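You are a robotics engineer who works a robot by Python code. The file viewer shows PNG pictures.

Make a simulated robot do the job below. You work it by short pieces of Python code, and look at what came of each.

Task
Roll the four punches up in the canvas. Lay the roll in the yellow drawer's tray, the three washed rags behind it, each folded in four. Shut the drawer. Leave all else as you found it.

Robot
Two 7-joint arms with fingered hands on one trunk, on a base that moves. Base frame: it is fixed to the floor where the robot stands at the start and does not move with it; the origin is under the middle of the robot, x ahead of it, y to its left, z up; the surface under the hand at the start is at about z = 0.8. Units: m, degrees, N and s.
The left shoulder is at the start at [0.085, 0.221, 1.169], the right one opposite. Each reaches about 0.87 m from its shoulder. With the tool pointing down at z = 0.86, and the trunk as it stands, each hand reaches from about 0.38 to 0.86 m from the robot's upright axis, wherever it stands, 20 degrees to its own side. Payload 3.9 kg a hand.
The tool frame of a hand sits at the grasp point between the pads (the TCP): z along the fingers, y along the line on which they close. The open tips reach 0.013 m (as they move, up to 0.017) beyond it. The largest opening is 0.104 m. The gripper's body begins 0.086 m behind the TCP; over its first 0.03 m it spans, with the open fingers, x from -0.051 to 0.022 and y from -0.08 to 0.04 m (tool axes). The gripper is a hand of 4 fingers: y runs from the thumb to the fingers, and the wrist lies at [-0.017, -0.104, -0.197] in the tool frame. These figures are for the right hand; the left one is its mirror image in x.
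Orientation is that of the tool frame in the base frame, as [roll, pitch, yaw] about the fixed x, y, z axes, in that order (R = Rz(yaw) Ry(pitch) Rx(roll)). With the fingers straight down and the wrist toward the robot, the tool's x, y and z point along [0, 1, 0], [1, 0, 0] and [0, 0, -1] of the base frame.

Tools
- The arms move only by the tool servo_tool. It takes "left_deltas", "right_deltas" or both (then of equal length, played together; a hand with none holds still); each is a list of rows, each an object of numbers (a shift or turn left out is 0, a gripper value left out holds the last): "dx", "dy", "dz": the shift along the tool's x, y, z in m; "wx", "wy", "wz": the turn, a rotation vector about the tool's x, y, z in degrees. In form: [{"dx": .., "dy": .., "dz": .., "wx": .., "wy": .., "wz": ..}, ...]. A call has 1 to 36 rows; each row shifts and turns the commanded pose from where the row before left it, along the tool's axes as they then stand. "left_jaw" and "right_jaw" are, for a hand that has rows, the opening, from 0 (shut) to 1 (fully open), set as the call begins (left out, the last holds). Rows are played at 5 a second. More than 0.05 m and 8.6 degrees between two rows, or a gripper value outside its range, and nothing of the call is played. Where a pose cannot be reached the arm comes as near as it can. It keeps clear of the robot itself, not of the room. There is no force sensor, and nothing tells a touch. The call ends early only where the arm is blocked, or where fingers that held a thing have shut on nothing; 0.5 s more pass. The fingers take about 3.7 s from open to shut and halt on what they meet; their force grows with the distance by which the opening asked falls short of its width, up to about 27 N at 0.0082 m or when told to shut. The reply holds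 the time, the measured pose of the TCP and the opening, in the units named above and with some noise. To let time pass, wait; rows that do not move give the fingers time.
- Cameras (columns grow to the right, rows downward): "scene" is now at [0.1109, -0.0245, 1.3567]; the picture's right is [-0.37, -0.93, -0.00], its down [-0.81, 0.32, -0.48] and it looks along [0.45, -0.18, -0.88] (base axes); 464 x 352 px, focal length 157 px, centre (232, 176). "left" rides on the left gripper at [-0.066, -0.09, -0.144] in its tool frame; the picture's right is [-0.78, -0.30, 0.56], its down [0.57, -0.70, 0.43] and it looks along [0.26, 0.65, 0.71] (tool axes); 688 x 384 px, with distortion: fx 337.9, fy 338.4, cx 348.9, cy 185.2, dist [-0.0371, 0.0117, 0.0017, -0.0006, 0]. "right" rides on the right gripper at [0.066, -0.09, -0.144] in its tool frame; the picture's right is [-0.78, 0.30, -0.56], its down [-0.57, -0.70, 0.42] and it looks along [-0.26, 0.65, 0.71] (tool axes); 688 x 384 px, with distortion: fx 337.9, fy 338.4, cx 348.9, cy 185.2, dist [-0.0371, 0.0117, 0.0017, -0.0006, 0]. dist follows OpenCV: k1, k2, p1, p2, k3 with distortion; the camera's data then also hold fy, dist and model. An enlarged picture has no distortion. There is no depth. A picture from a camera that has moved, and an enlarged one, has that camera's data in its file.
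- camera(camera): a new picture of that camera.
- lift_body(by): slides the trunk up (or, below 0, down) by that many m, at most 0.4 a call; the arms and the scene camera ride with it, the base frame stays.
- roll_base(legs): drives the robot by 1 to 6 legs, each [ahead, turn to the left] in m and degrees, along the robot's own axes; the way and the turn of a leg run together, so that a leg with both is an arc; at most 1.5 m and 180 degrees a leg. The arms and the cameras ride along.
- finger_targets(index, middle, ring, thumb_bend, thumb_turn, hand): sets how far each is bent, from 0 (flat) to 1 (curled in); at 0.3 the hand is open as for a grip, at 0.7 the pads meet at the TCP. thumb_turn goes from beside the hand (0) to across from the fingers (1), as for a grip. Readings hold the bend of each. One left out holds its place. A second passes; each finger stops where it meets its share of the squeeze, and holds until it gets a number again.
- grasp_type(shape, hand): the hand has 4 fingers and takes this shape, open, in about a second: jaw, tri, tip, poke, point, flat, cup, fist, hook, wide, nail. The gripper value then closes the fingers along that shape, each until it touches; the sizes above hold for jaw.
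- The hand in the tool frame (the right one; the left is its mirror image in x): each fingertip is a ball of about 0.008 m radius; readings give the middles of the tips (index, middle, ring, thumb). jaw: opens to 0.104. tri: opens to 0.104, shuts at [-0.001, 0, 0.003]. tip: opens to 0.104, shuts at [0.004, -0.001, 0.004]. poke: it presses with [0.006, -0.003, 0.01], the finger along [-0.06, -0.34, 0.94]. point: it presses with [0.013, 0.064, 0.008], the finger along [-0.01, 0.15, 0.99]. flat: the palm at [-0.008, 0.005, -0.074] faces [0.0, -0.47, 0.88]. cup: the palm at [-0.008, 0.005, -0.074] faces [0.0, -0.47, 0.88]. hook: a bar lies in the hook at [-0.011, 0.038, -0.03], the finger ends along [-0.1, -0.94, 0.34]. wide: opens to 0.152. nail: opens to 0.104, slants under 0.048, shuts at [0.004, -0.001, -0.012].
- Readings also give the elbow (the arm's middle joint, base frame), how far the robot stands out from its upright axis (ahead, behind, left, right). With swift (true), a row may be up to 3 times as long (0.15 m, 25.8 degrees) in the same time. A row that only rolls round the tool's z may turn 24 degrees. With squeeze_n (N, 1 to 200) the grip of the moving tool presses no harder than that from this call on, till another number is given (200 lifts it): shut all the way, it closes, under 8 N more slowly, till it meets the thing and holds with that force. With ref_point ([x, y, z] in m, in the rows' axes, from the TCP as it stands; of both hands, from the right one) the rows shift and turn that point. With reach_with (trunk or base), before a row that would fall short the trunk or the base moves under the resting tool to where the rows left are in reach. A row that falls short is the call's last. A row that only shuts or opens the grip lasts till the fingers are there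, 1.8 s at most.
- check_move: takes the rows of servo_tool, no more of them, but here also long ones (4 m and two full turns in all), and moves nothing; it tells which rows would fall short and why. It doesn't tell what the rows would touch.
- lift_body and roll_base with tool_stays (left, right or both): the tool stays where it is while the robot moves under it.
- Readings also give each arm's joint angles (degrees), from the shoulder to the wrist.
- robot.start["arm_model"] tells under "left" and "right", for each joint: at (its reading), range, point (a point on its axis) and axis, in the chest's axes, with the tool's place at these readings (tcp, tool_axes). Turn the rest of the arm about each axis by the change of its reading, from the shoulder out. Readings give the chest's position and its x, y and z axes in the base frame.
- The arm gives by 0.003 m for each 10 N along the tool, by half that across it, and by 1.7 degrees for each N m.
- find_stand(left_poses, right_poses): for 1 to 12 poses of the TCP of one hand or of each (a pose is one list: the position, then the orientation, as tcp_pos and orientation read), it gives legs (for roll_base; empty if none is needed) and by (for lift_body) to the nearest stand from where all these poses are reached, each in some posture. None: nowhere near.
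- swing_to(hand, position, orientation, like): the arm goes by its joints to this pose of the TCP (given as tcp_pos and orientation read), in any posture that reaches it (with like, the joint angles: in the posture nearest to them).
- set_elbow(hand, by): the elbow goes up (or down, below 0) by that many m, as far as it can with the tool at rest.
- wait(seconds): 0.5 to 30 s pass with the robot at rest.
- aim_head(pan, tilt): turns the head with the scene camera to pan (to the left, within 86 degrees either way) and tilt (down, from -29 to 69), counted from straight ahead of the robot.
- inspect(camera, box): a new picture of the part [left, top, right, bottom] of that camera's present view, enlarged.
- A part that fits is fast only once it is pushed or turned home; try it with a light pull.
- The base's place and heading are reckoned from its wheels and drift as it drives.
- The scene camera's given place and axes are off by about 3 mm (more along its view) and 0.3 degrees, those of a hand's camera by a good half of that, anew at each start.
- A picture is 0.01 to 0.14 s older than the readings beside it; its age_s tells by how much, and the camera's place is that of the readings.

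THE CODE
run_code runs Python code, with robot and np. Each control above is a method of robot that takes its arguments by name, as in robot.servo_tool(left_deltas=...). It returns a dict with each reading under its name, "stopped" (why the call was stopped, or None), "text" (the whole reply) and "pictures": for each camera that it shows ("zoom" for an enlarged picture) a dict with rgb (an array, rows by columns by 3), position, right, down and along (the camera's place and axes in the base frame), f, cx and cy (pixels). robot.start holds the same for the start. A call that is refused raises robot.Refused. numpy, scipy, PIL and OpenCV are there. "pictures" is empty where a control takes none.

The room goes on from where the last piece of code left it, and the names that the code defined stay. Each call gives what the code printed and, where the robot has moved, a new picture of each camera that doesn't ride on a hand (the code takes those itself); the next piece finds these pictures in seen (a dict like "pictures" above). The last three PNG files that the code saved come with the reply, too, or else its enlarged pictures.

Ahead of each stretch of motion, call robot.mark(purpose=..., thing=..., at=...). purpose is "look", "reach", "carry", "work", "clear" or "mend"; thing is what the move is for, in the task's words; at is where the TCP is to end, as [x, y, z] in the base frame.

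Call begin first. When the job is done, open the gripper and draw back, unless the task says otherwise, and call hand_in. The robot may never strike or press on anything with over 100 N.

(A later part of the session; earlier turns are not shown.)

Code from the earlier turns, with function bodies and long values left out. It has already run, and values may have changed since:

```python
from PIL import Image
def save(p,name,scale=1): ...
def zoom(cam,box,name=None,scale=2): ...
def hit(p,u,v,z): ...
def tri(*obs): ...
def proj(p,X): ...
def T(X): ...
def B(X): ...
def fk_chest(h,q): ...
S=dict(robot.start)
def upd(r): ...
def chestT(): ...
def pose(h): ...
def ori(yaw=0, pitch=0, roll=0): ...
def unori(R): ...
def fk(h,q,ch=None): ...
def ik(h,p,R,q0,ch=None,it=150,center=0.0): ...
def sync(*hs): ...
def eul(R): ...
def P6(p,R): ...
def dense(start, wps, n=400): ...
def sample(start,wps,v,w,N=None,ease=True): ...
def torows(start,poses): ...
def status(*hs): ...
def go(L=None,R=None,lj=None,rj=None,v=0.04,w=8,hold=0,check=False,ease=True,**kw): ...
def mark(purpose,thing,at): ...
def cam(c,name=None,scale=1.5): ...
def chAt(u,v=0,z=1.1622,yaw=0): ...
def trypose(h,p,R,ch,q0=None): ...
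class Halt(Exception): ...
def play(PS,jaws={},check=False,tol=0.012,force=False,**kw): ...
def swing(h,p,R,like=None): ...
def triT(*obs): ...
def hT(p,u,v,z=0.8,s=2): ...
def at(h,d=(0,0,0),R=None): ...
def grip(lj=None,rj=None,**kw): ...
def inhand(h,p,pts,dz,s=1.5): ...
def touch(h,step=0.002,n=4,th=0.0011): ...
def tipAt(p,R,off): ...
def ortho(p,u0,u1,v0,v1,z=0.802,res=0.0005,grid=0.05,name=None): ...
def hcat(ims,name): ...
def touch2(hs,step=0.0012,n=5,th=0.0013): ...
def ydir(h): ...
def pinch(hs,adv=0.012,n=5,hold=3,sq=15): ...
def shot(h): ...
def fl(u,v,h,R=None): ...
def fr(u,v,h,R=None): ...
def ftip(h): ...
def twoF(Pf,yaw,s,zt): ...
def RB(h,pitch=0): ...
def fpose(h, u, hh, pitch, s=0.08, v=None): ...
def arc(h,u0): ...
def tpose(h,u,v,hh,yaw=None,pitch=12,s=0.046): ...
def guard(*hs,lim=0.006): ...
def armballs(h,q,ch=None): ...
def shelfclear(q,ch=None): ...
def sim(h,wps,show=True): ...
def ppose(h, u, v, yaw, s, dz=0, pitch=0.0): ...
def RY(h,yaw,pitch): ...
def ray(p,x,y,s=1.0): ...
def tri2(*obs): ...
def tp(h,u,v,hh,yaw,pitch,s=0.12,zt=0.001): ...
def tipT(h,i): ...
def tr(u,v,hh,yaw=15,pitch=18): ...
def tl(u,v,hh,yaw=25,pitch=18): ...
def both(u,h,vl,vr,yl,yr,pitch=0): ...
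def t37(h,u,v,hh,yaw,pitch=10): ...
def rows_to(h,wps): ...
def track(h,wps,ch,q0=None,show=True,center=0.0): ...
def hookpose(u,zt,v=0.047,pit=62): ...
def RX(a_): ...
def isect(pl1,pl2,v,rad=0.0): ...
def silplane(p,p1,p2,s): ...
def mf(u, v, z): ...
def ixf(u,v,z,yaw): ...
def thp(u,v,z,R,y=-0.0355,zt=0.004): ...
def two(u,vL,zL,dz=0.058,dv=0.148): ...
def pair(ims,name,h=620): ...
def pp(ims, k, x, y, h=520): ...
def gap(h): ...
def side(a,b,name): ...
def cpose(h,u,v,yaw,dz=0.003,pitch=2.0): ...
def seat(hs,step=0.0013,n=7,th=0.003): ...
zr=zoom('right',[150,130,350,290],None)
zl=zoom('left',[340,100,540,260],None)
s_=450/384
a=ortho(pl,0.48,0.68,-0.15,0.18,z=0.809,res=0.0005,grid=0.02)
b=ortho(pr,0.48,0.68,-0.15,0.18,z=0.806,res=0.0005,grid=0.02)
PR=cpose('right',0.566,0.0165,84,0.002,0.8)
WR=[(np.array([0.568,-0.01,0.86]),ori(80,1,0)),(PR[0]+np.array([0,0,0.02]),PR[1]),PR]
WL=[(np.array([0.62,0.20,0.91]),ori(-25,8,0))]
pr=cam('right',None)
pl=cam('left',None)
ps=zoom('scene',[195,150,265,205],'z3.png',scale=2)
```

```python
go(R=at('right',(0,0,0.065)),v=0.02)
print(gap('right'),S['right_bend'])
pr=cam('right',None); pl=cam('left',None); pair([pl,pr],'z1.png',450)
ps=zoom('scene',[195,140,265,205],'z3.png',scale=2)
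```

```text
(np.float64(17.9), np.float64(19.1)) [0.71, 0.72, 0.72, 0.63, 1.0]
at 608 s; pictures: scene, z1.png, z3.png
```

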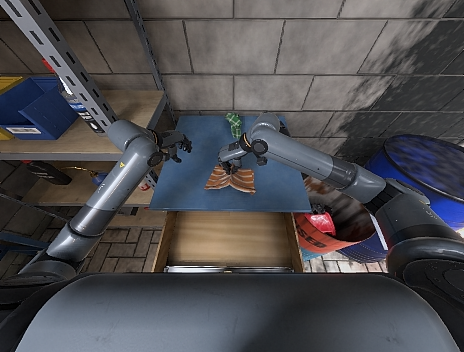

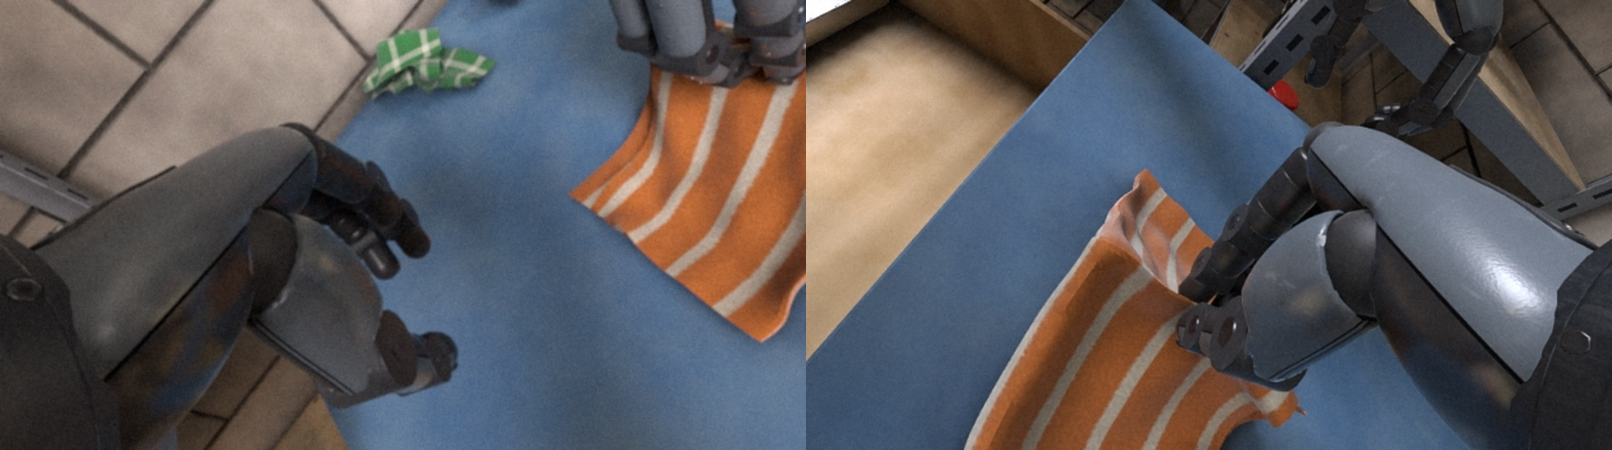

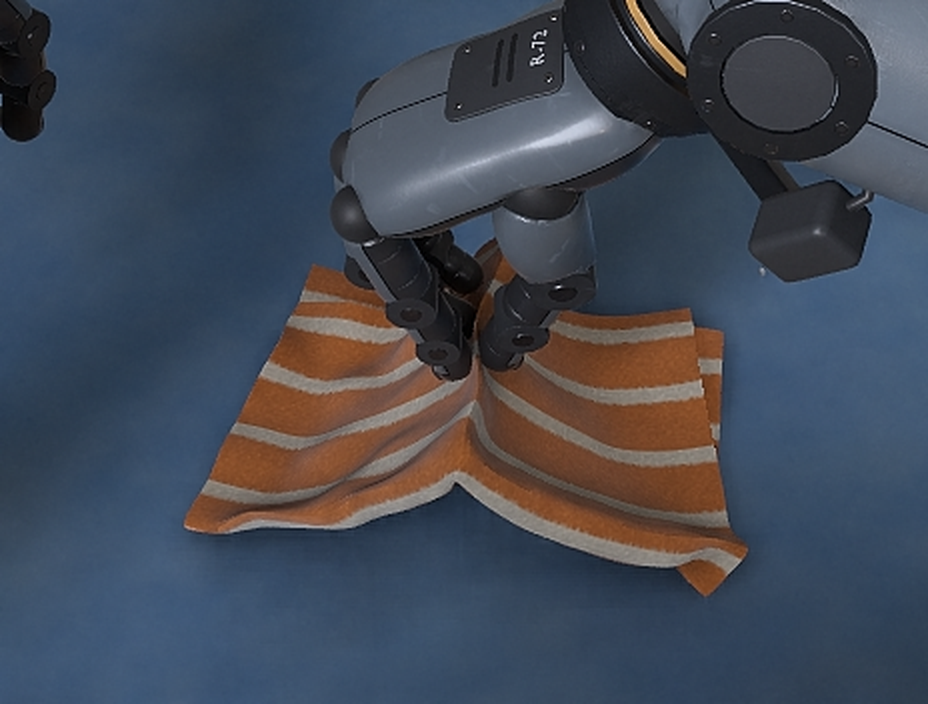

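```python
Rd=ori(88,0,0)
for cz in (1.30,1.35):
    print(cz)
    ch=chAt(0.082,0.002,cz)
    for v0 in (0.225,0.09,-0.04):
        track('right',[(np.array([0.566,0.02,0.877+cz-1.149]),Rd),(np.array([0.42,(v0+0.02)/2,0.965]),Rd),(np.array([0.345,v0,0.90]),Rd),(np.array([0.345,v0,0.83]),Rd),(np.array([0.345,v0-0.12,0.712]),Rd)],ch,center=0.01)
```

```text
1.3
r [0.57 0.02 1.03] err 0.000 q [ 47.  43. -50. 115.  78. -68. -20.] elb [ 0.38 -0.37  1.18] wr [ 0.58 -0.08  1.22] 
r [0.42 0.12 0.96] err 0.000 q [ 42.  32. -71. 125.  47. -62.   5.] elb [ 0.37 -0.33  1.12] wr [0.43 0.02 1.16] 
r [0.34 0.22 0.9 ] err 0.000 q [ 39.  12. -85. 109.  29. -59.  16.] elb [ 0.35 -0.23  1.08] wr [0.36 0.12 1.1 ] 
r [0.34 0.22 0.83] err 0.000 q [ 35.  10. -88.  99.  26. -50.  12.] elb [ 0.33 -0.23  1.06] wr [0.36 0.12 1.03] 
r [0.34 0.11 0.71] err 0.000 q [ 22.  25. -88.  95.  24. -34.  -2.] elb [ 0.27 -0.31  1.05] wr [0.36 0.   0.91] 
r [0.57 0.02 1.03] err 0.000 q [ 47.  43. -50. 115.  78. -68. -20.] elb [ 0.38 -0.37  1.18] wr [ 0.58 -0.08  1.22] 
r [0.42 0.06 0.96] err 0.000 q [ 35.  44. -66. 134.  51. -61.  -1.] elb [ 0.33 -0.38  1.13] wr [ 0.43 -0.05  1.16] 
r [0.34 0.09 0.9 ] err 0.000 q [ 26.  36. -79. 130.  29. -59.   4.] elb [ 0.29 -0.36  1.08] wr [ 0.36 -0.01  1.1 ] 
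r [0.34 0.09 0.83] err 0.000 q [ 22.  34. -81. 120.  26. -51.  -1.] elb [ 0.27 -0.35  1.07] wr [ 0.36 -0.01  1.03] 
r [ 0.34 -0.03  0.71] err 0.000 q [ 14.  46. -80. 108.  35. -30. -20.] elb [ 0.23 -0.41  1.09] wr [ 0.36 -0.13  0.91] 
r [0.57 0.02 1.03] err 0.000 q [ 47.  43. -50. 115.  78. -68. -20.] elb [ 0.38 -0.37  1.18] wr [ 0.58 -0.08  1.22] 
r [ 0.42 -0.01  0.96] err 0.000 q [ 28.  56. -59. 140.  58. -58. -10.] elb [ 0.29 -0.44  1.16] wr [ 0.43 -0.11  1.16] 
r [ 0.34 -0.04  0.9 ] err 0.014 q [ 11.  62. -65. 142.  40. -51. -13.] elb [ 0.21 -0.46  1.15] wr [ 0.36 -0.15  1.09] 
r [ 0.34 -0.04  0.83] err 0.000 q [  9.  56. -69. 132.  37. -45. -18.] elb [ 0.2  -0.44  1.12] wr [ 0.36 -0.14  1.03] 
r [ 0.34 -0.16  0.71] err 0.000 q [ 10.  64. -74. 113.  62. -23. -47.] elb [ 0.2  -0.47  1.15] wr [ 0.36 -0.26  0.91] 
1.35
r [0.57 0.02 1.08] err 0.000 q [ 47.  43. -50. 115.  78. -68. -20.] elb [ 0.38 -0.37  1.23] wr [ 0.58 -0.08  1.27] 
r [0.42 0.12 0.96] err 0.000 q [ 37.  30. -74. 120.  43. -58.   1.] elb [ 0.34 -0.32  1.15] wr [0.43 0.02 1.16] 
r [0.34 0.22 0.9 ] err 0.000 q [ 32.  10. -85. 102.  26. -55.   9.] elb [ 0.31 -0.23  1.11] wr [0.36 0.12 1.1 ] 
r [0.34 0.22 0.83] err 0.000 q [ 28.   7. -87.  90.  24. -46.   5.] elb [ 0.29 -0.22  1.09] wr [0.36 0.12 1.03] 
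r [0.34 0.11 0.71] err 0.000 q [ 18.  19. -86.  83.  27. -29. -10.] elb [ 0.25 -0.28  1.08] wr [0.36 0.   0.91] 
r [0.57 0.02 1.08] err 0.000 q [ 47.  43. -50. 115.  78. -68. -20.] elb [ 0.38 -0.37  1.23] wr [ 0.58 -0.08  1.27] 
r [0.42 0.06 0.96] err 0.000 q [ 31.  42. -69. 128.  46. -57.  -5.] elb [ 0.31 -0.38  1.16] wr [ 0.43 -0.05  1.16] 
r [0.34 0.09 0.9 ] err 0.000 q [ 21.  34. -79. 123.  27. -55.  -1.] elb [ 0.26 -0.35  1.11] wr [ 0.36 -0.01  1.1 ] 
r [0.34 0.09 0.83] err 0.000 q [ 17.  31. -80. 111.  25. -46.  -6.] elb [ 0.25 -0.34  1.1 ] wr [ 0.36 -0.01  1.03] 
r [ 0.34 -0.03  0.71] err 0.000 q [ 13.  40. -81.  97.  39. -25. -26.] elb [ 0.22 -0.38  1.12] wr [ 0.36 -0.13  0.91] 
r [0.57 0.02 1.08] err 0.000 q [ 47.  43. -50. 115.  78. -68. -20.] elb [ 0.38 -0.37  1.23] wr [ 0.58 -0.08  1.27] 
r [ 0.42 -0.01  0.96] err 0.000 q [ 25.  54. -63. 134.  53. -55. -13.] elb [ 0.28 -0.43  1.19] wr [ 0.43 -0.11  1.16] 
r [ 0.34 -0.04  0.9 ] err 0.000 q [ 10.  58. -68. 136.  38. -46. -16.] elb [ 0.21 -0.45  1.18] wr [ 0.36 -0.14  1.1 ] 
r [ 0.34 -0.04  0.83] err 0.000 q [  8.  52. -71. 123.  37. -40. -22.] elb [ 0.2  -0.43  1.15] wr [ 0.36 -0.14  1.03] 
r [ 0.34 -0.16  0.71] err 0.000 q [ 13.  57. -79. 102.  69. -19. -54.] elb [ 0.22 -0.45  1.18] wr [ 0.36 -0.26  0.91]
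at 608 s; pictures: none, as the robot has not moved
```

```python
mark('carry','orange rag',(0.345,0.11,0.715))
r=upd(robot.lift_body(by=0.19)); print(r['stopped']); sync(); status(); print(chestT()[0], gap('right'))
pr=cam('right',None); pl=cam('left',None); pair([pl,pr],'z1.png',450)
ps=zoom('scene',[180,135,280,235],'z3.png',scale=2)
```

```text
None
L p [0.6191 0.2005 1.0986] ypr [-25.1   7.8   0.2] err mm [0. 0. 0.] w 0.0392 bend [0.56, 0.55, 0.55, 0.55, 1.0] q [9.8, 42.6, -14.3, 129.4, 38.0, -73.8, 15.9] elb [0.22 0.41 1.13]
R p [0.5667 0.0225 1.0627] ypr [84.3  0.8 -0.1] err mm [0. 0. 0.] w 0.0 bend [0.71, 0.72, 0.72, 0.63, 1.0] q [44.6, 43.5, -49.5, 116.4, 73.7, -66.0, -15.6] elb [ 0.37 -0.37  1.21]
[0.0826 0.0022 1.3392] (np.float64(17.9), np.float64(19.1))
at 611 s; pictures: scene, z1.png, z3.png
```

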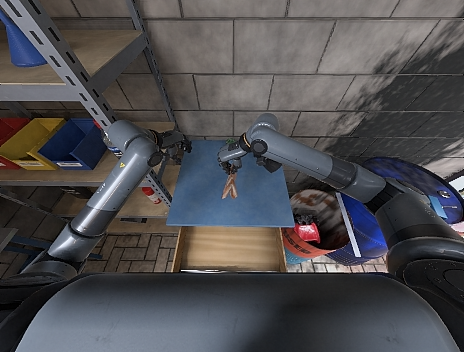

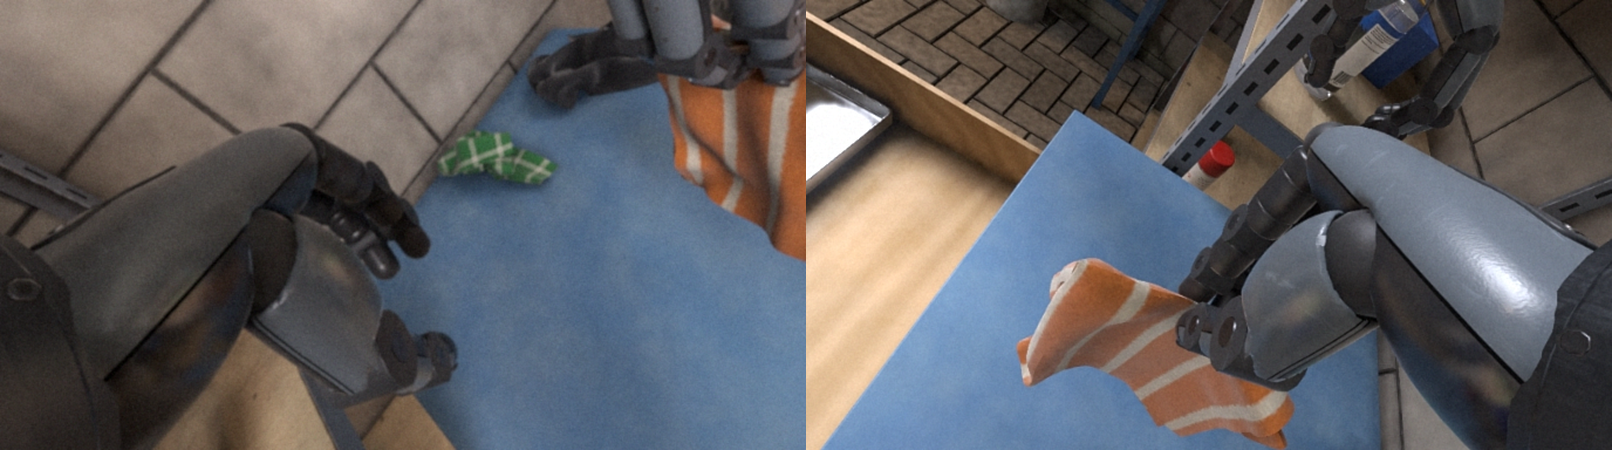

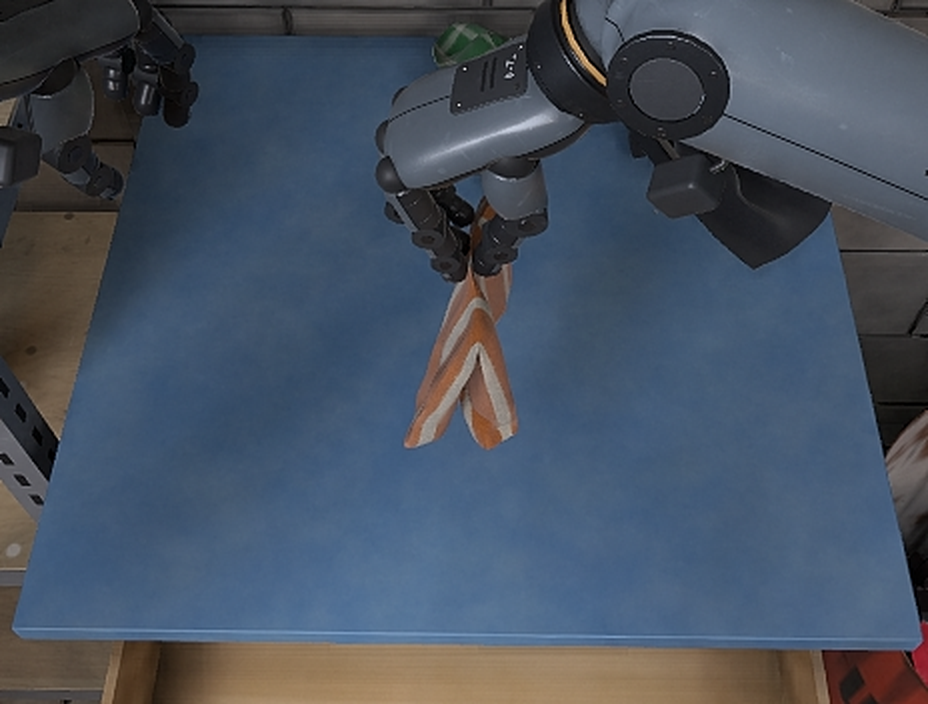

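```python
Rd=ori(88,2,0)
WR=[(np.array([0.45,0.12,0.985]),Rd),(np.array([0.368,0.185,0.955]),Rd),(np.array([0.352,0.198,0.90]),Rd),(np.array([0.352,0.198,0.84]),Rd)]
W2=[(np.array([0.352,0.165,0.808]),ori(88,10,0)),(np.array([0.352,0.125,0.755]),ori(88,16,0)),(np.array([0.352,0.097,0.715]),ori(88,20,0))]
go(R=WR+W2,v=0.03,check=True)
go(R=WR,v=0.035)
status('right'); print(gap('right'))
pr=cam('right','z1.png')
ps=zoom('scene',[165,205,295,275],'z3.png',scale=2)
```

```text
20 rows: ok
R p [0.351  0.198  0.8402] ypr [88.   1.8  0.1] err mm [-1.   0.   0.2] w 0.0 bend [0.71, 0.72, 0.72, 0.64, 1.0] q [26.8, 14.5, -84.8, 98.7, 24.4, -46.6, 4.2] elb [ 0.3  -0.25  1.09]
(np.float64(17.9), np.float64(19.1))
at 615 s; pictures: scene, z1.png, z3.png
```

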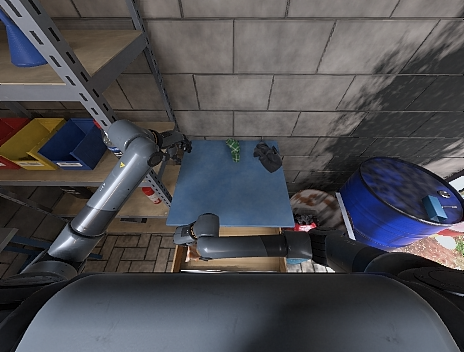

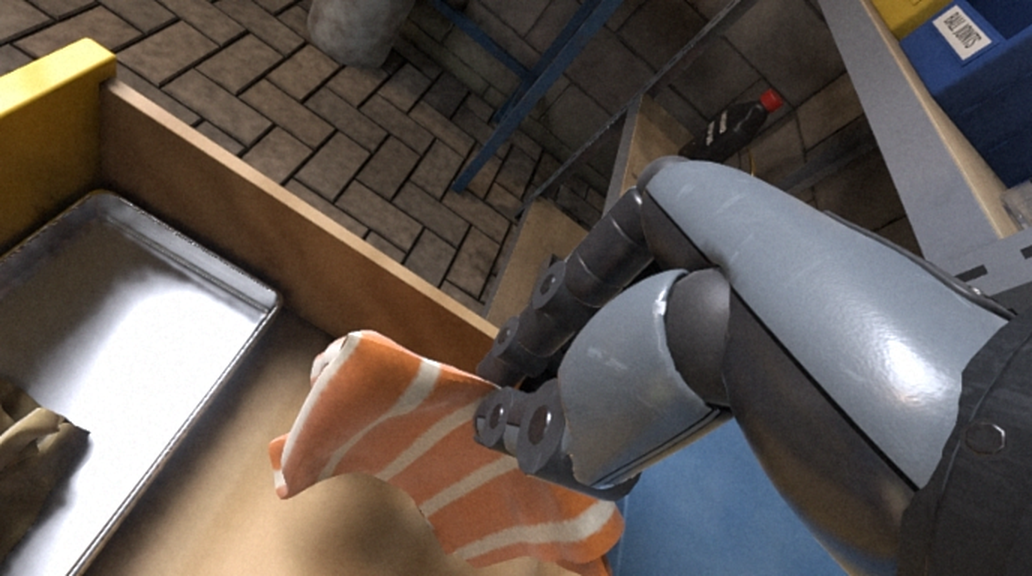

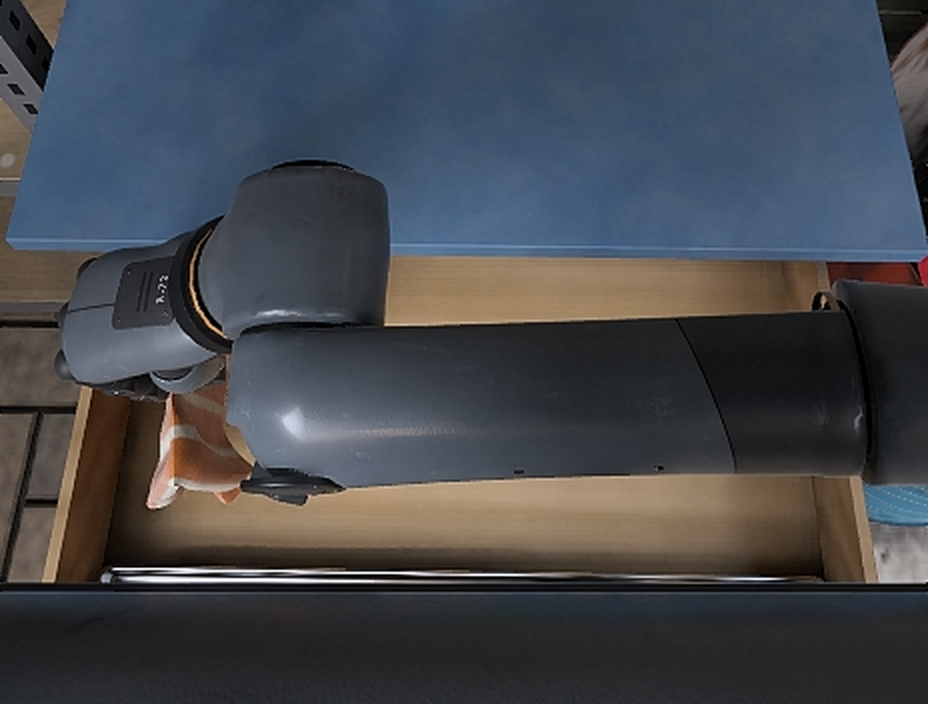

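```python
print('low corner',tri2((pr,282,495,1.5),(ps,228,501,2)),'other',tri2((pr,272,445,1.5),(ps,152,507,2)),'rim',hT(pr,280,298,0.705,1.5))
go(R=W2,v=0.018)
status('right'); print(gap('right'))
pr=cam('right','z1.png')
ps=zoom('scene',[165,205,295,275],'z3.png',scale=2)
```

```text
low corner (array([ 0.1515, -0.0991,  2.0233]), np.float64(6.7)) other (array([0.3226, 0.2745, 0.4218]), np.float64(18.2)) rim [0.262  0.2499 0.705 ]
R p [0.3515 0.0965 0.7151] ypr [87.9 20.1 -0. ] err mm [-0.5 -0.5  0.1] w 0.0 bend [0.71, 0.72, 0.72, 0.64, 1.0] q [24.9, 27.9, -96.6, 82.6, 35.3, 3.5, -9.3] elb [ 0.28 -0.32  1.1 ]
(np.float64(17.9), np.float64(19.1))
at 618 s; pictures: scene, z1.png, z3.png
```

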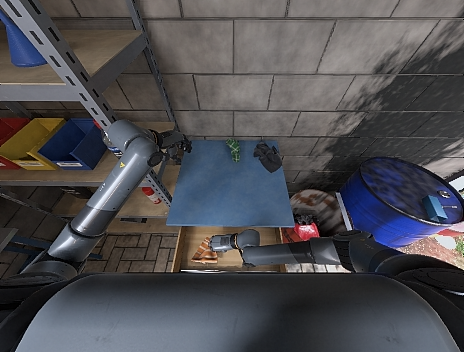

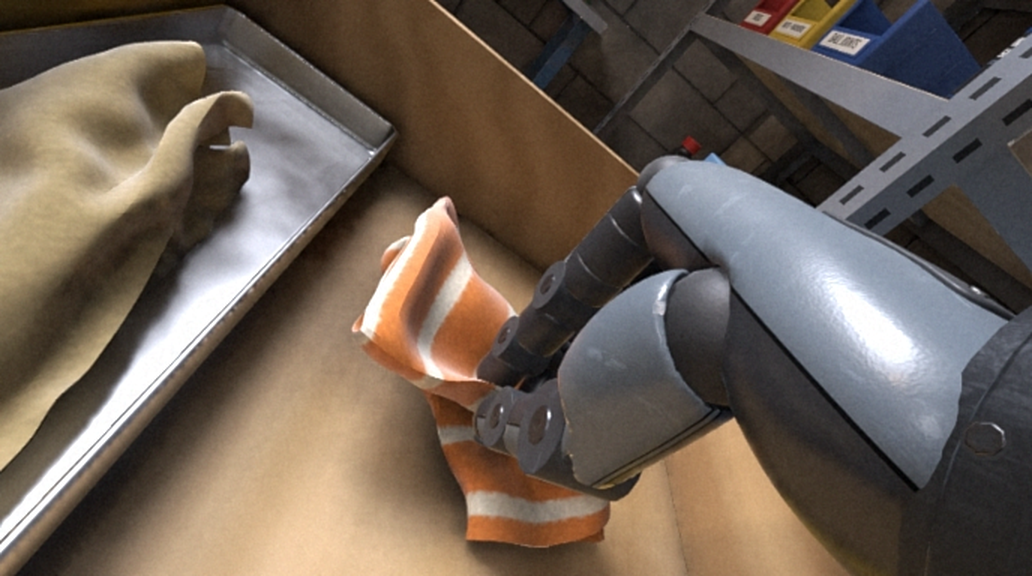

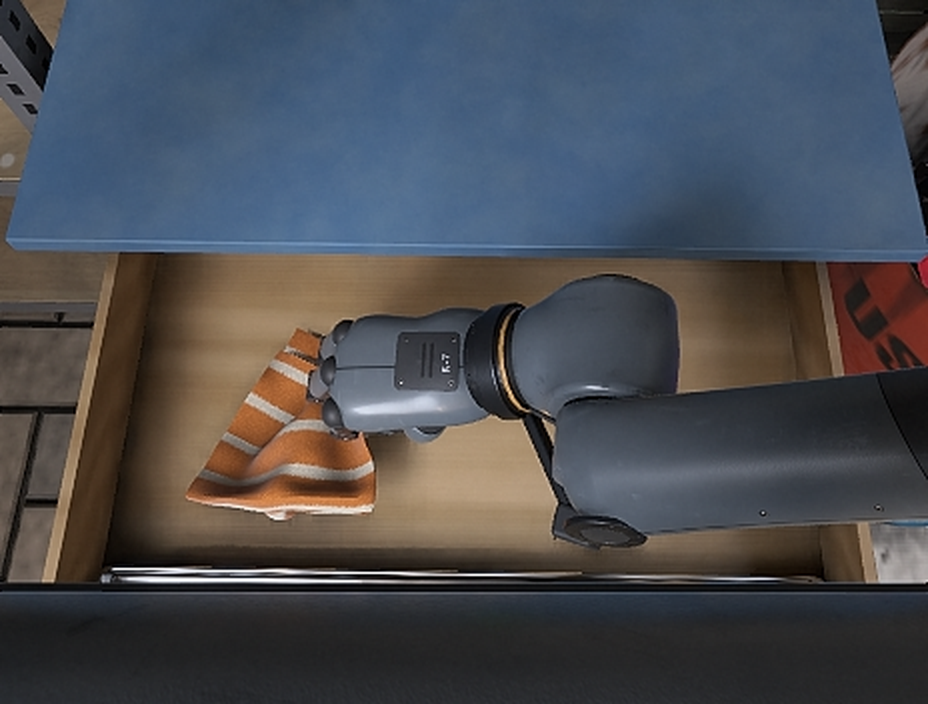

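```python
mark('mend','orange rag',(0.352,0.15,0.835))
go(R=[(np.array([0.352,0.115,0.77]),ori(88,20,0)),(np.array([0.352,0.16,0.832]),ori(88,20,0))],v=0.025)
status('right'); print(gap('right'))
pr=cam('right','z1.png')
ps=zoom('scene',[165,205,255,275],'z3.png',scale=2)
```

```text
R p [0.3513 0.1601 0.8333] ypr [87.8 20.   0.1] err mm [-0.7  0.1  1.3] w 0.0 bend [0.71, 0.72, 0.72, 0.64, 1.0] q [21.3, 28.7, -85.0, 103.4, 26.6, -19.4, -3.7] elb [ 0.27 -0.33  1.09]
(np.float64(17.9), np.float64(19.1))
at 620 s; pictures: scene, z1.png, z3.png
```

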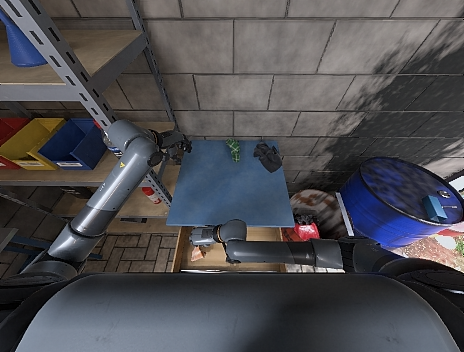

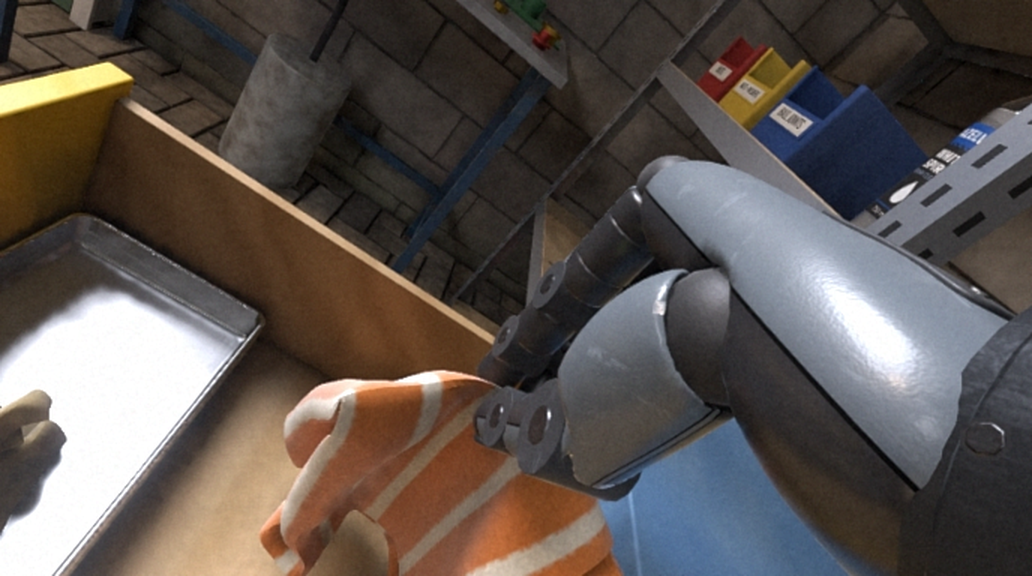

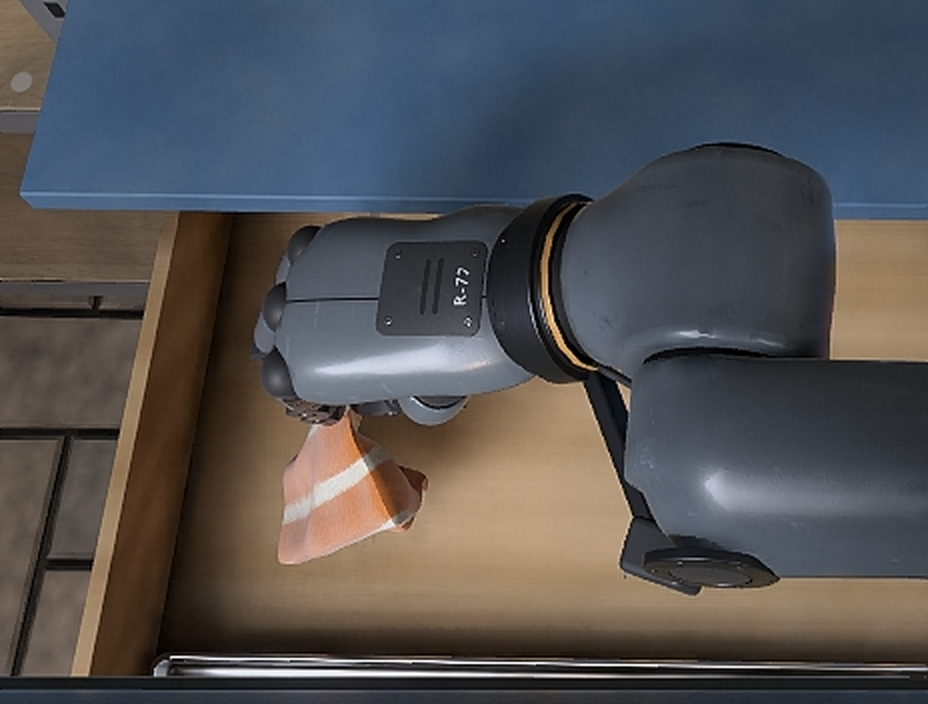

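```python
Rw=ori(90,18,0)
W1=[(np.array([0.35,0.185,0.90]),Rw),(np.array([0.35,0.235,0.925]),Rw),(np.array([0.35,0.282,0.905]),Rw),(np.array([0.35,0.285,0.835]),Rw),(np.array([0.35,0.262,0.805]),Rw),(np.array([0.35,0.21,0.785]),Rw),(np.array([0.35,0.15,0.745]),Rw),(np.array([0.35,0.08,0.728]),Rw)]
track('right',W1,chestT(),center=0.01)
go(R=W1,v=0.03,check=True)
mark('carry','orange rag',(0.35,-0.128,0.714))
go(R=W1[:4],v=0.03)
pr=cam('right','z1.png')
ps=zoom('scene',[150,205,240,275],'z3.png',scale=2)
```

```text
r [0.35 0.18 0.9 ] err 0.000 q [ 25.  27. -82. 112.  28. -33.  -1.] elb [ 0.29 -0.31  1.1 ] wr [0.37 0.02 1.05] 
r [0.35 0.24 0.92] err 0.000 q [ 26.  17. -81. 108.  27. -38.   1.] elb [ 0.29 -0.27  1.09] wr [0.37 0.07 1.08] 
r [0.35 0.28 0.9 ] err 0.000 q [ 26.   8. -81.  97.  26. -36.   0.] elb [ 0.29 -0.22  1.08] wr [0.37 0.12 1.06] 
r [0.35 0.28 0.84] err 0.000 q [ 24.   4. -84.  83.  29. -26.  -5.] elb [ 0.28 -0.2   1.08] wr [0.37 0.12 0.99] 
r [0.35 0.26 0.8 ] err 0.000 q [ 23.   7. -85.  82.  31. -22.  -8.] elb [ 0.28 -0.22  1.07] wr [0.37 0.1  0.96] 
r [0.35 0.21 0.78] err 0.000 q [ 22.  15. -86.  87.  34. -19. -12.] elb [ 0.27 -0.26  1.08] wr [0.37 0.05 0.94] 
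r [0.35 0.15 0.74] err 0.000 q [ 23.  23. -90.  87.  41. -10. -18.] elb [ 0.28 -0.29  1.08] wr [ 0.37 -0.01  0.9 ] 
r [0.35 0.08 0.73] err 0.000 q [ 27.  32. -96.  90.  48.  -2. -21.] elb [ 0.29 -0.34  1.11] wr [ 0.37 -0.08  0.88] 
18 rows: ok
at 625 s; pictures: scene, z1.png, z3.png
```

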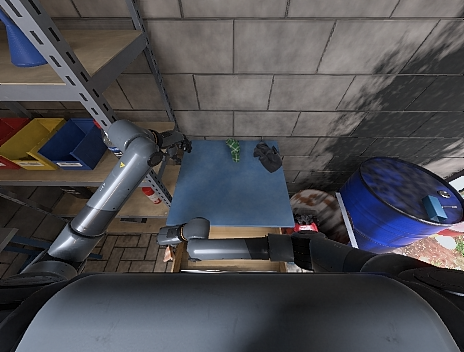

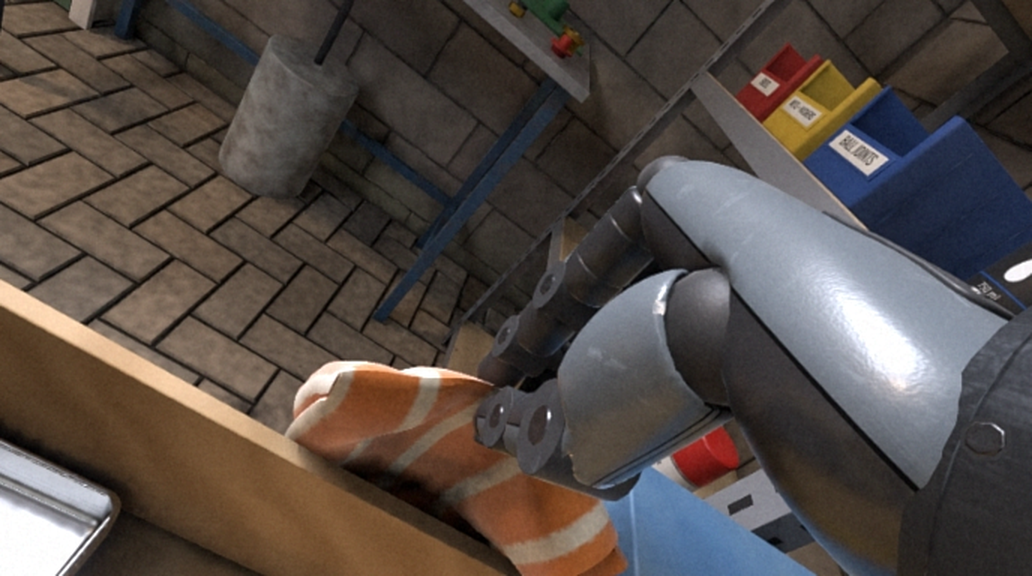

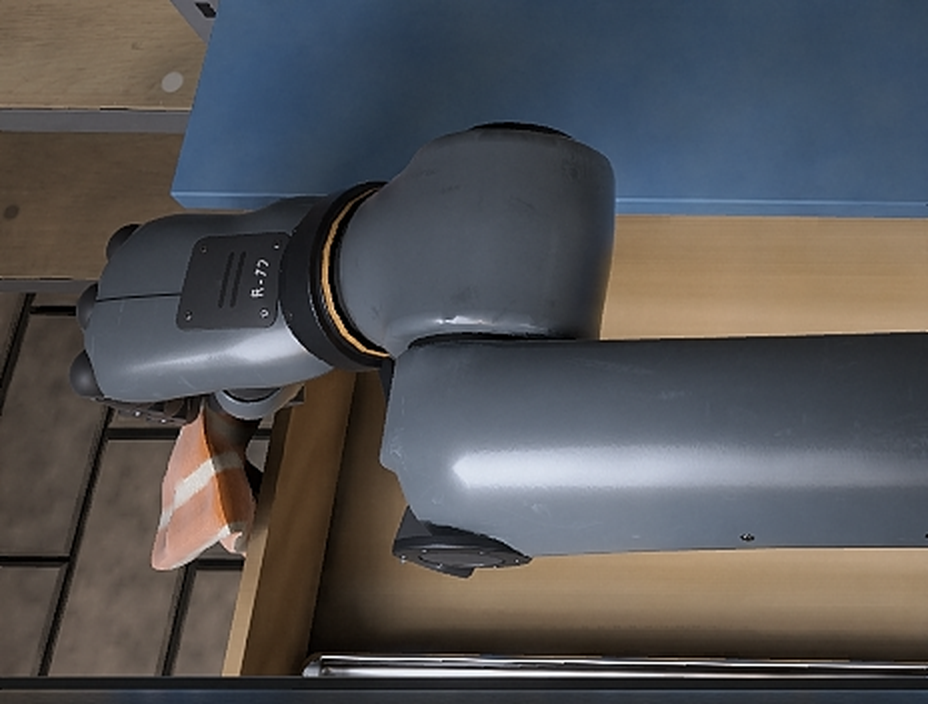

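```python
go(R=W1[4:],v=0.018)
status('right'); print(gap('right'))
pr=cam('right','z1.png')
ps=zoom('scene',[165,205,255,275],'z3.png',scale=2)
```

```text
R p [0.349  0.0792 0.7281] ypr [90. 18. -0.] err mm [-1.  -0.8  0.1] w 0.0 bend [0.71, 0.72, 0.72, 0.64, 1.0] q [27.2, 32.1, -98.0, 88.2, 33.0, 0.7, -6.6] elb [ 0.29 -0.34  1.11]
(np.float64(17.9), np.float64(19.1))
at 628 s; pictures: scene, z1.png, z3.png
```

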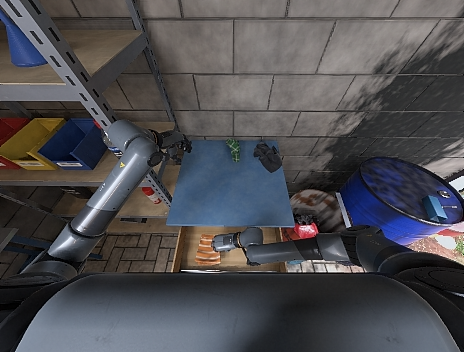

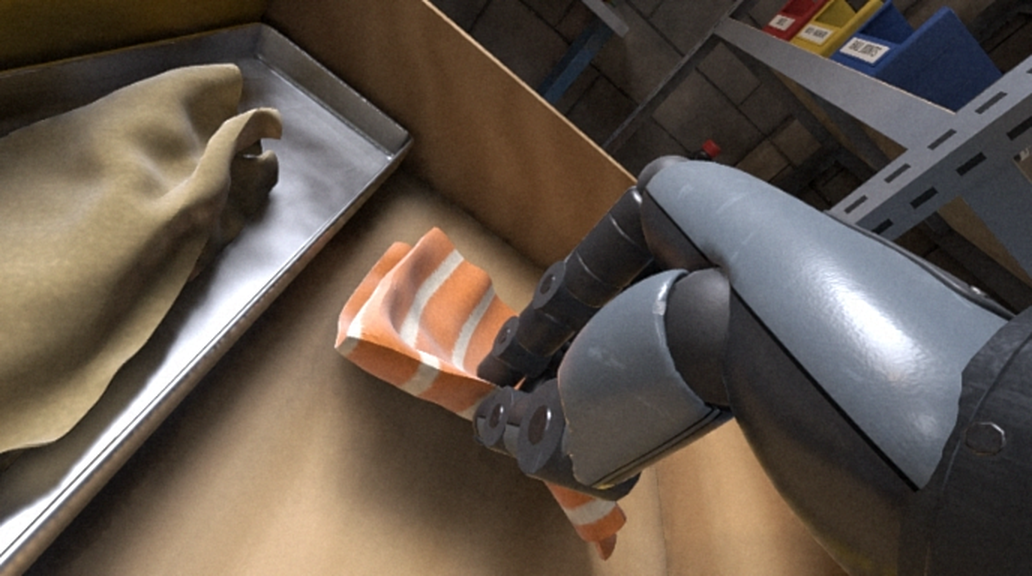

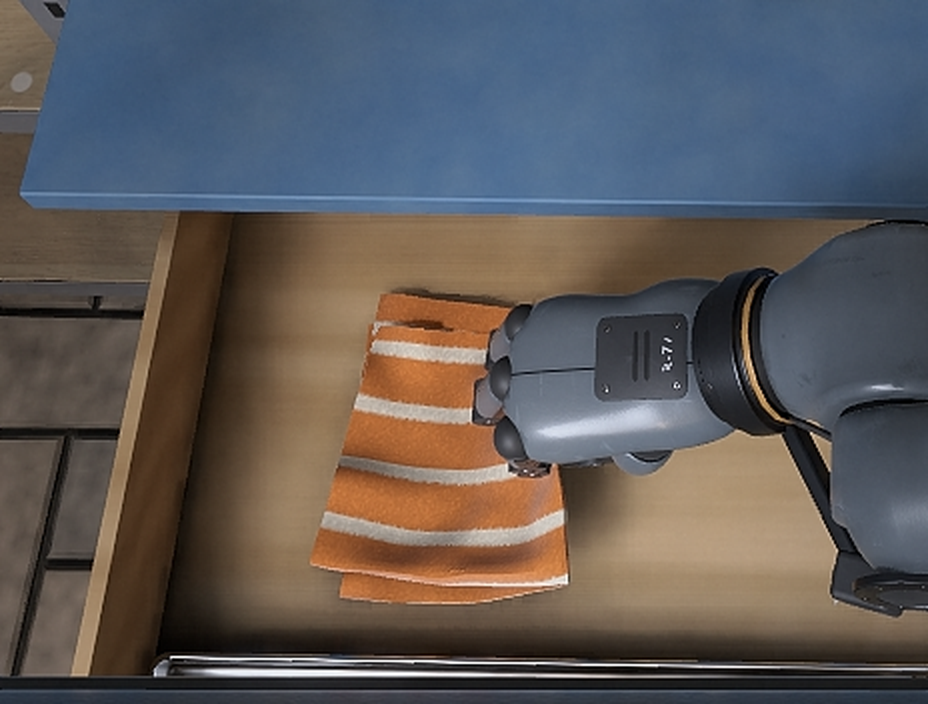

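```python
Re=ori(90,6,0)
W2=[(np.array([0.351,-0.03,0.722]),ori(90,13,0)),(np.array([0.352,-0.105,0.714]),Re),(np.array([0.352,-0.122,0.710]),Re)]
track('right',W2,chestT(),center=0.01)
go(R=W2,v=0.025)
status('right'); guard('right',lim=0.005)
mark('clear','orange rag',(0.36,-0.12,0.86))
play({'right':[at('right',np.array([0,-0.001,0.0004])*(i+1)) for i in range(5)]},{'right':0.25})
go(R=[at('right',(0,0,0.035)),(np.array([0.36,-0.135,0.80]),ori(85,6,0)),(np.array([0.385,-0.17,0.88]),ori(75,6,0))],v=0.03)
pr=cam('right','z1.png')
ps=zoom('scene',[200,210,290,275],'z3.png',scale=2)
```

```text
r [ 0.35 -0.03  0.72] err 0.000 q [  30.   46. -104.   95.   33.    4.   -6.] elb [ 0.3  -0.4   1.15] wr [ 0.37 -0.18  0.89] 
r [ 0.35 -0.1   0.71] err 0.000 q [  33.   54. -107.   97.   31.    3.   -5.] elb [ 0.3  -0.42  1.18] wr [ 0.37 -0.23  0.9 ] 
r [ 0.35 -0.12  0.71] err 0.000 q [  34.   55. -109.   96.   31.    6.   -4.] elb [ 0.3  -0.43  1.19] wr [ 0.37 -0.25  0.89] 
R p [ 0.3508 -0.1224  0.7106] ypr [90.   6.1 -0.1] err mm [-1.2 -0.4  0.6] w 0.0 bend [0.71, 0.72, 0.72, 0.64, 1.0] q [33.2, 54.9, -108.7, 96.3, 30.9, 6.0, -4.7] elb [ 0.29 -0.43  1.19]
at 634 s; pictures: scene, z1.png, z3.png
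```

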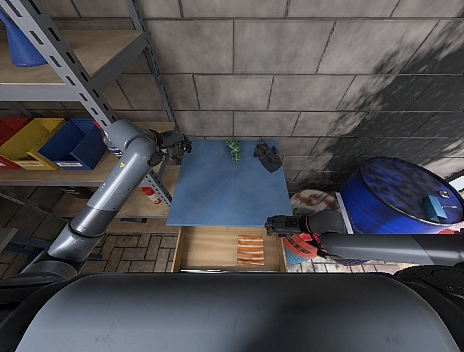

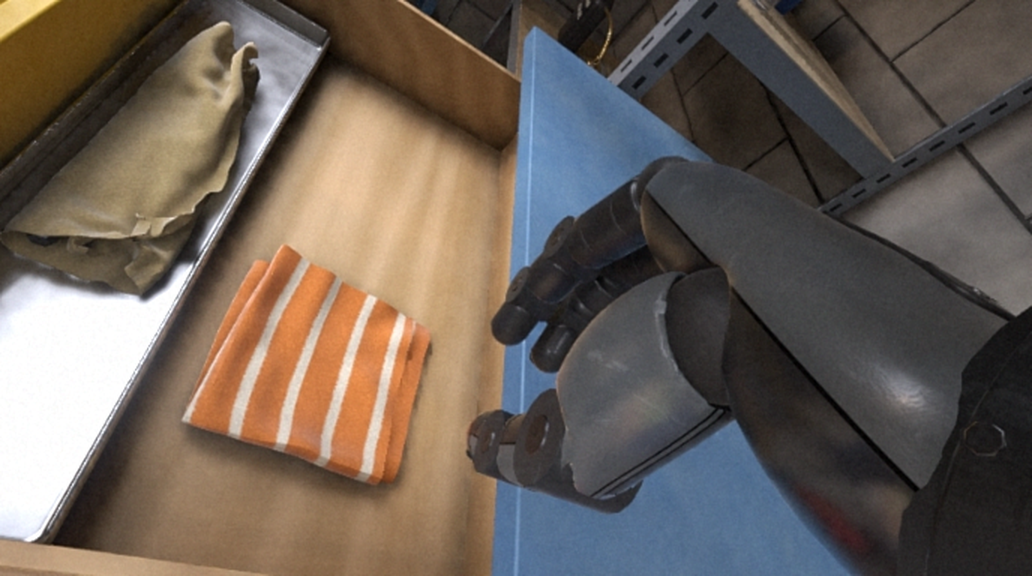

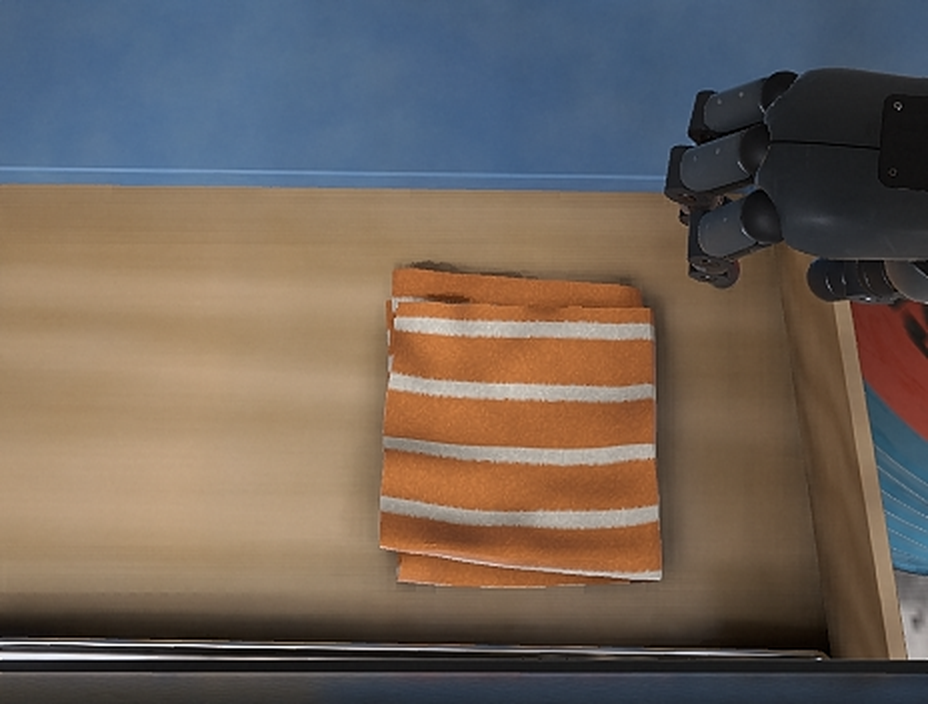

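```python
def bright(I,g=0.6):
    a=np.asarray(I).astype(float)/255; return Image.fromarray((255*a**g).astype(np.uint8))
ps=zoom('scene',[218,132,296,182],None)
bright(ortho(ps,0.70,1.04,-0.33,0.10,z=0.815,res=0.0004,grid=0.05)).save('o.png')
zl=zoom('left',[430,0,620,130],None); bright(Image.fromarray(np.asarray(zl['rgb']).astype(np.uint8)).resize((1100,611),Image.LANCZOS)).save('z1.png')
o_=ortho(zoom('scene',[200,210,290,275],None),0.24,0.46,-0.24,0.06,z=0.692,res=0.0005,grid=0.05,name='z3.png')
```

```text
at 634 s; pictures: o.png, z1.png, z3.png
```

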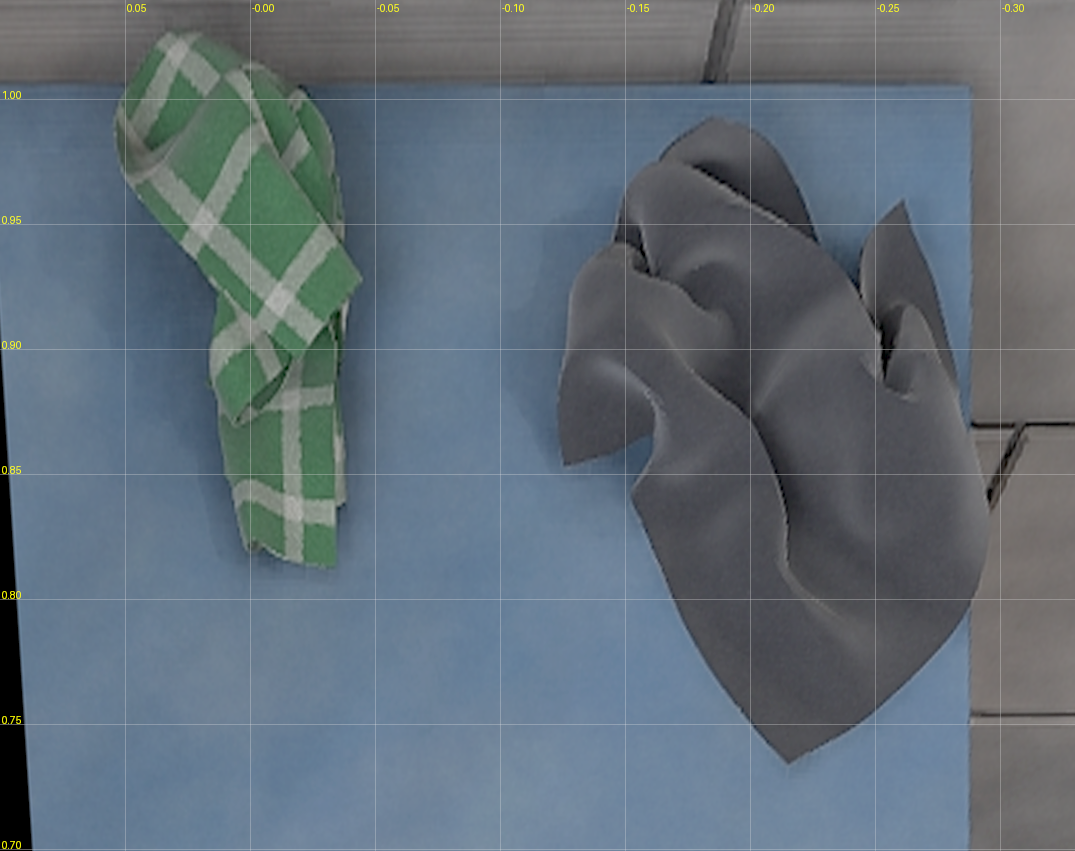

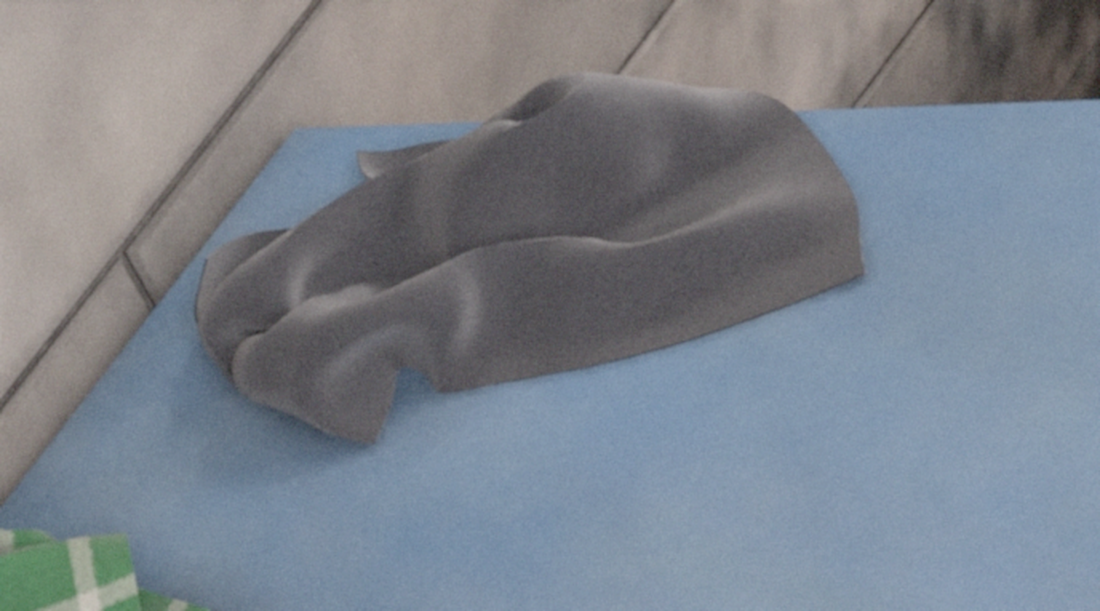

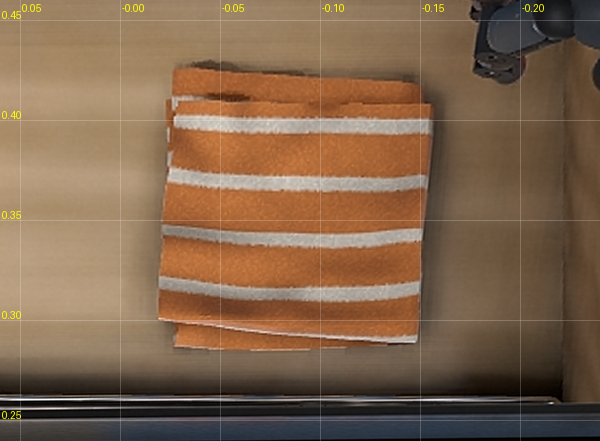

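```python
WR=[(np.array([0.48,-0.19,0.97]),ori(45,8,0)),(np.array([0.72,-0.215,1.02]),ori(10,10,0))]
WL=[(np.array([0.66,0.13,1.05]),ori(-45,10,0))]
sim('left',WL); sim('right',WR)
mark('reach','grey rag',(0.775,-0.215,0.82))
go(L=WL,R=WR,rj=0.37,v=0.04)
r=upd(robot.lift_body(by=-0.13)); print(r['stopped']); sync(); status(); print(chestT()[0], shelfclear(S['left_joint angles']))
pr=cam('right',None); pl=cam('left',None); pair([pl,pr],'z1.png',450); bright(Image.open('z1.png')).save('z1.png')
```

```text
left min shelf clearance 0.032 max err 0.000 q [ 20.  39. -24. 114.  50. -63.  -4.] elb [0.27 0.39 1.13] wr [0.57 0.24 1.23]
right min shelf clearance 0.000 max err 0.000 q [ 30.  61. -48. 107.  27. -47.  52.] elb [ 0.3  -0.45  1.22] wr [ 0.59 -0.26  1.2 ]
None
L p [0.6595 0.1298 0.9216] ypr [-44.8  10.1   0.1] err mm [0. 0. 0.] w 0.0392 bend [0.56, 0.55, 0.55, 0.55, 1.0] q [19.5, 38.6, -23.7, 114.4, 49.7, -63.4, -4.0] elb [0.27 0.39 1.  ]
R p [ 0.7188 -0.2157  0.8922] ypr [10.  10.1  0.1] err mm [0. 0. 0.] w 0.0378 bend [0.55, 0.55, 0.56, 0.55, 1.0] q [29.2, 60.4, -46.7, 107.2, 27.0, -47.7, 51.7] elb [ 0.29 -0.45  1.09]
[0.0815 0.0019 1.2092] 0.04191575328198224
at 639 s; pictures: scene, z1.png
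```

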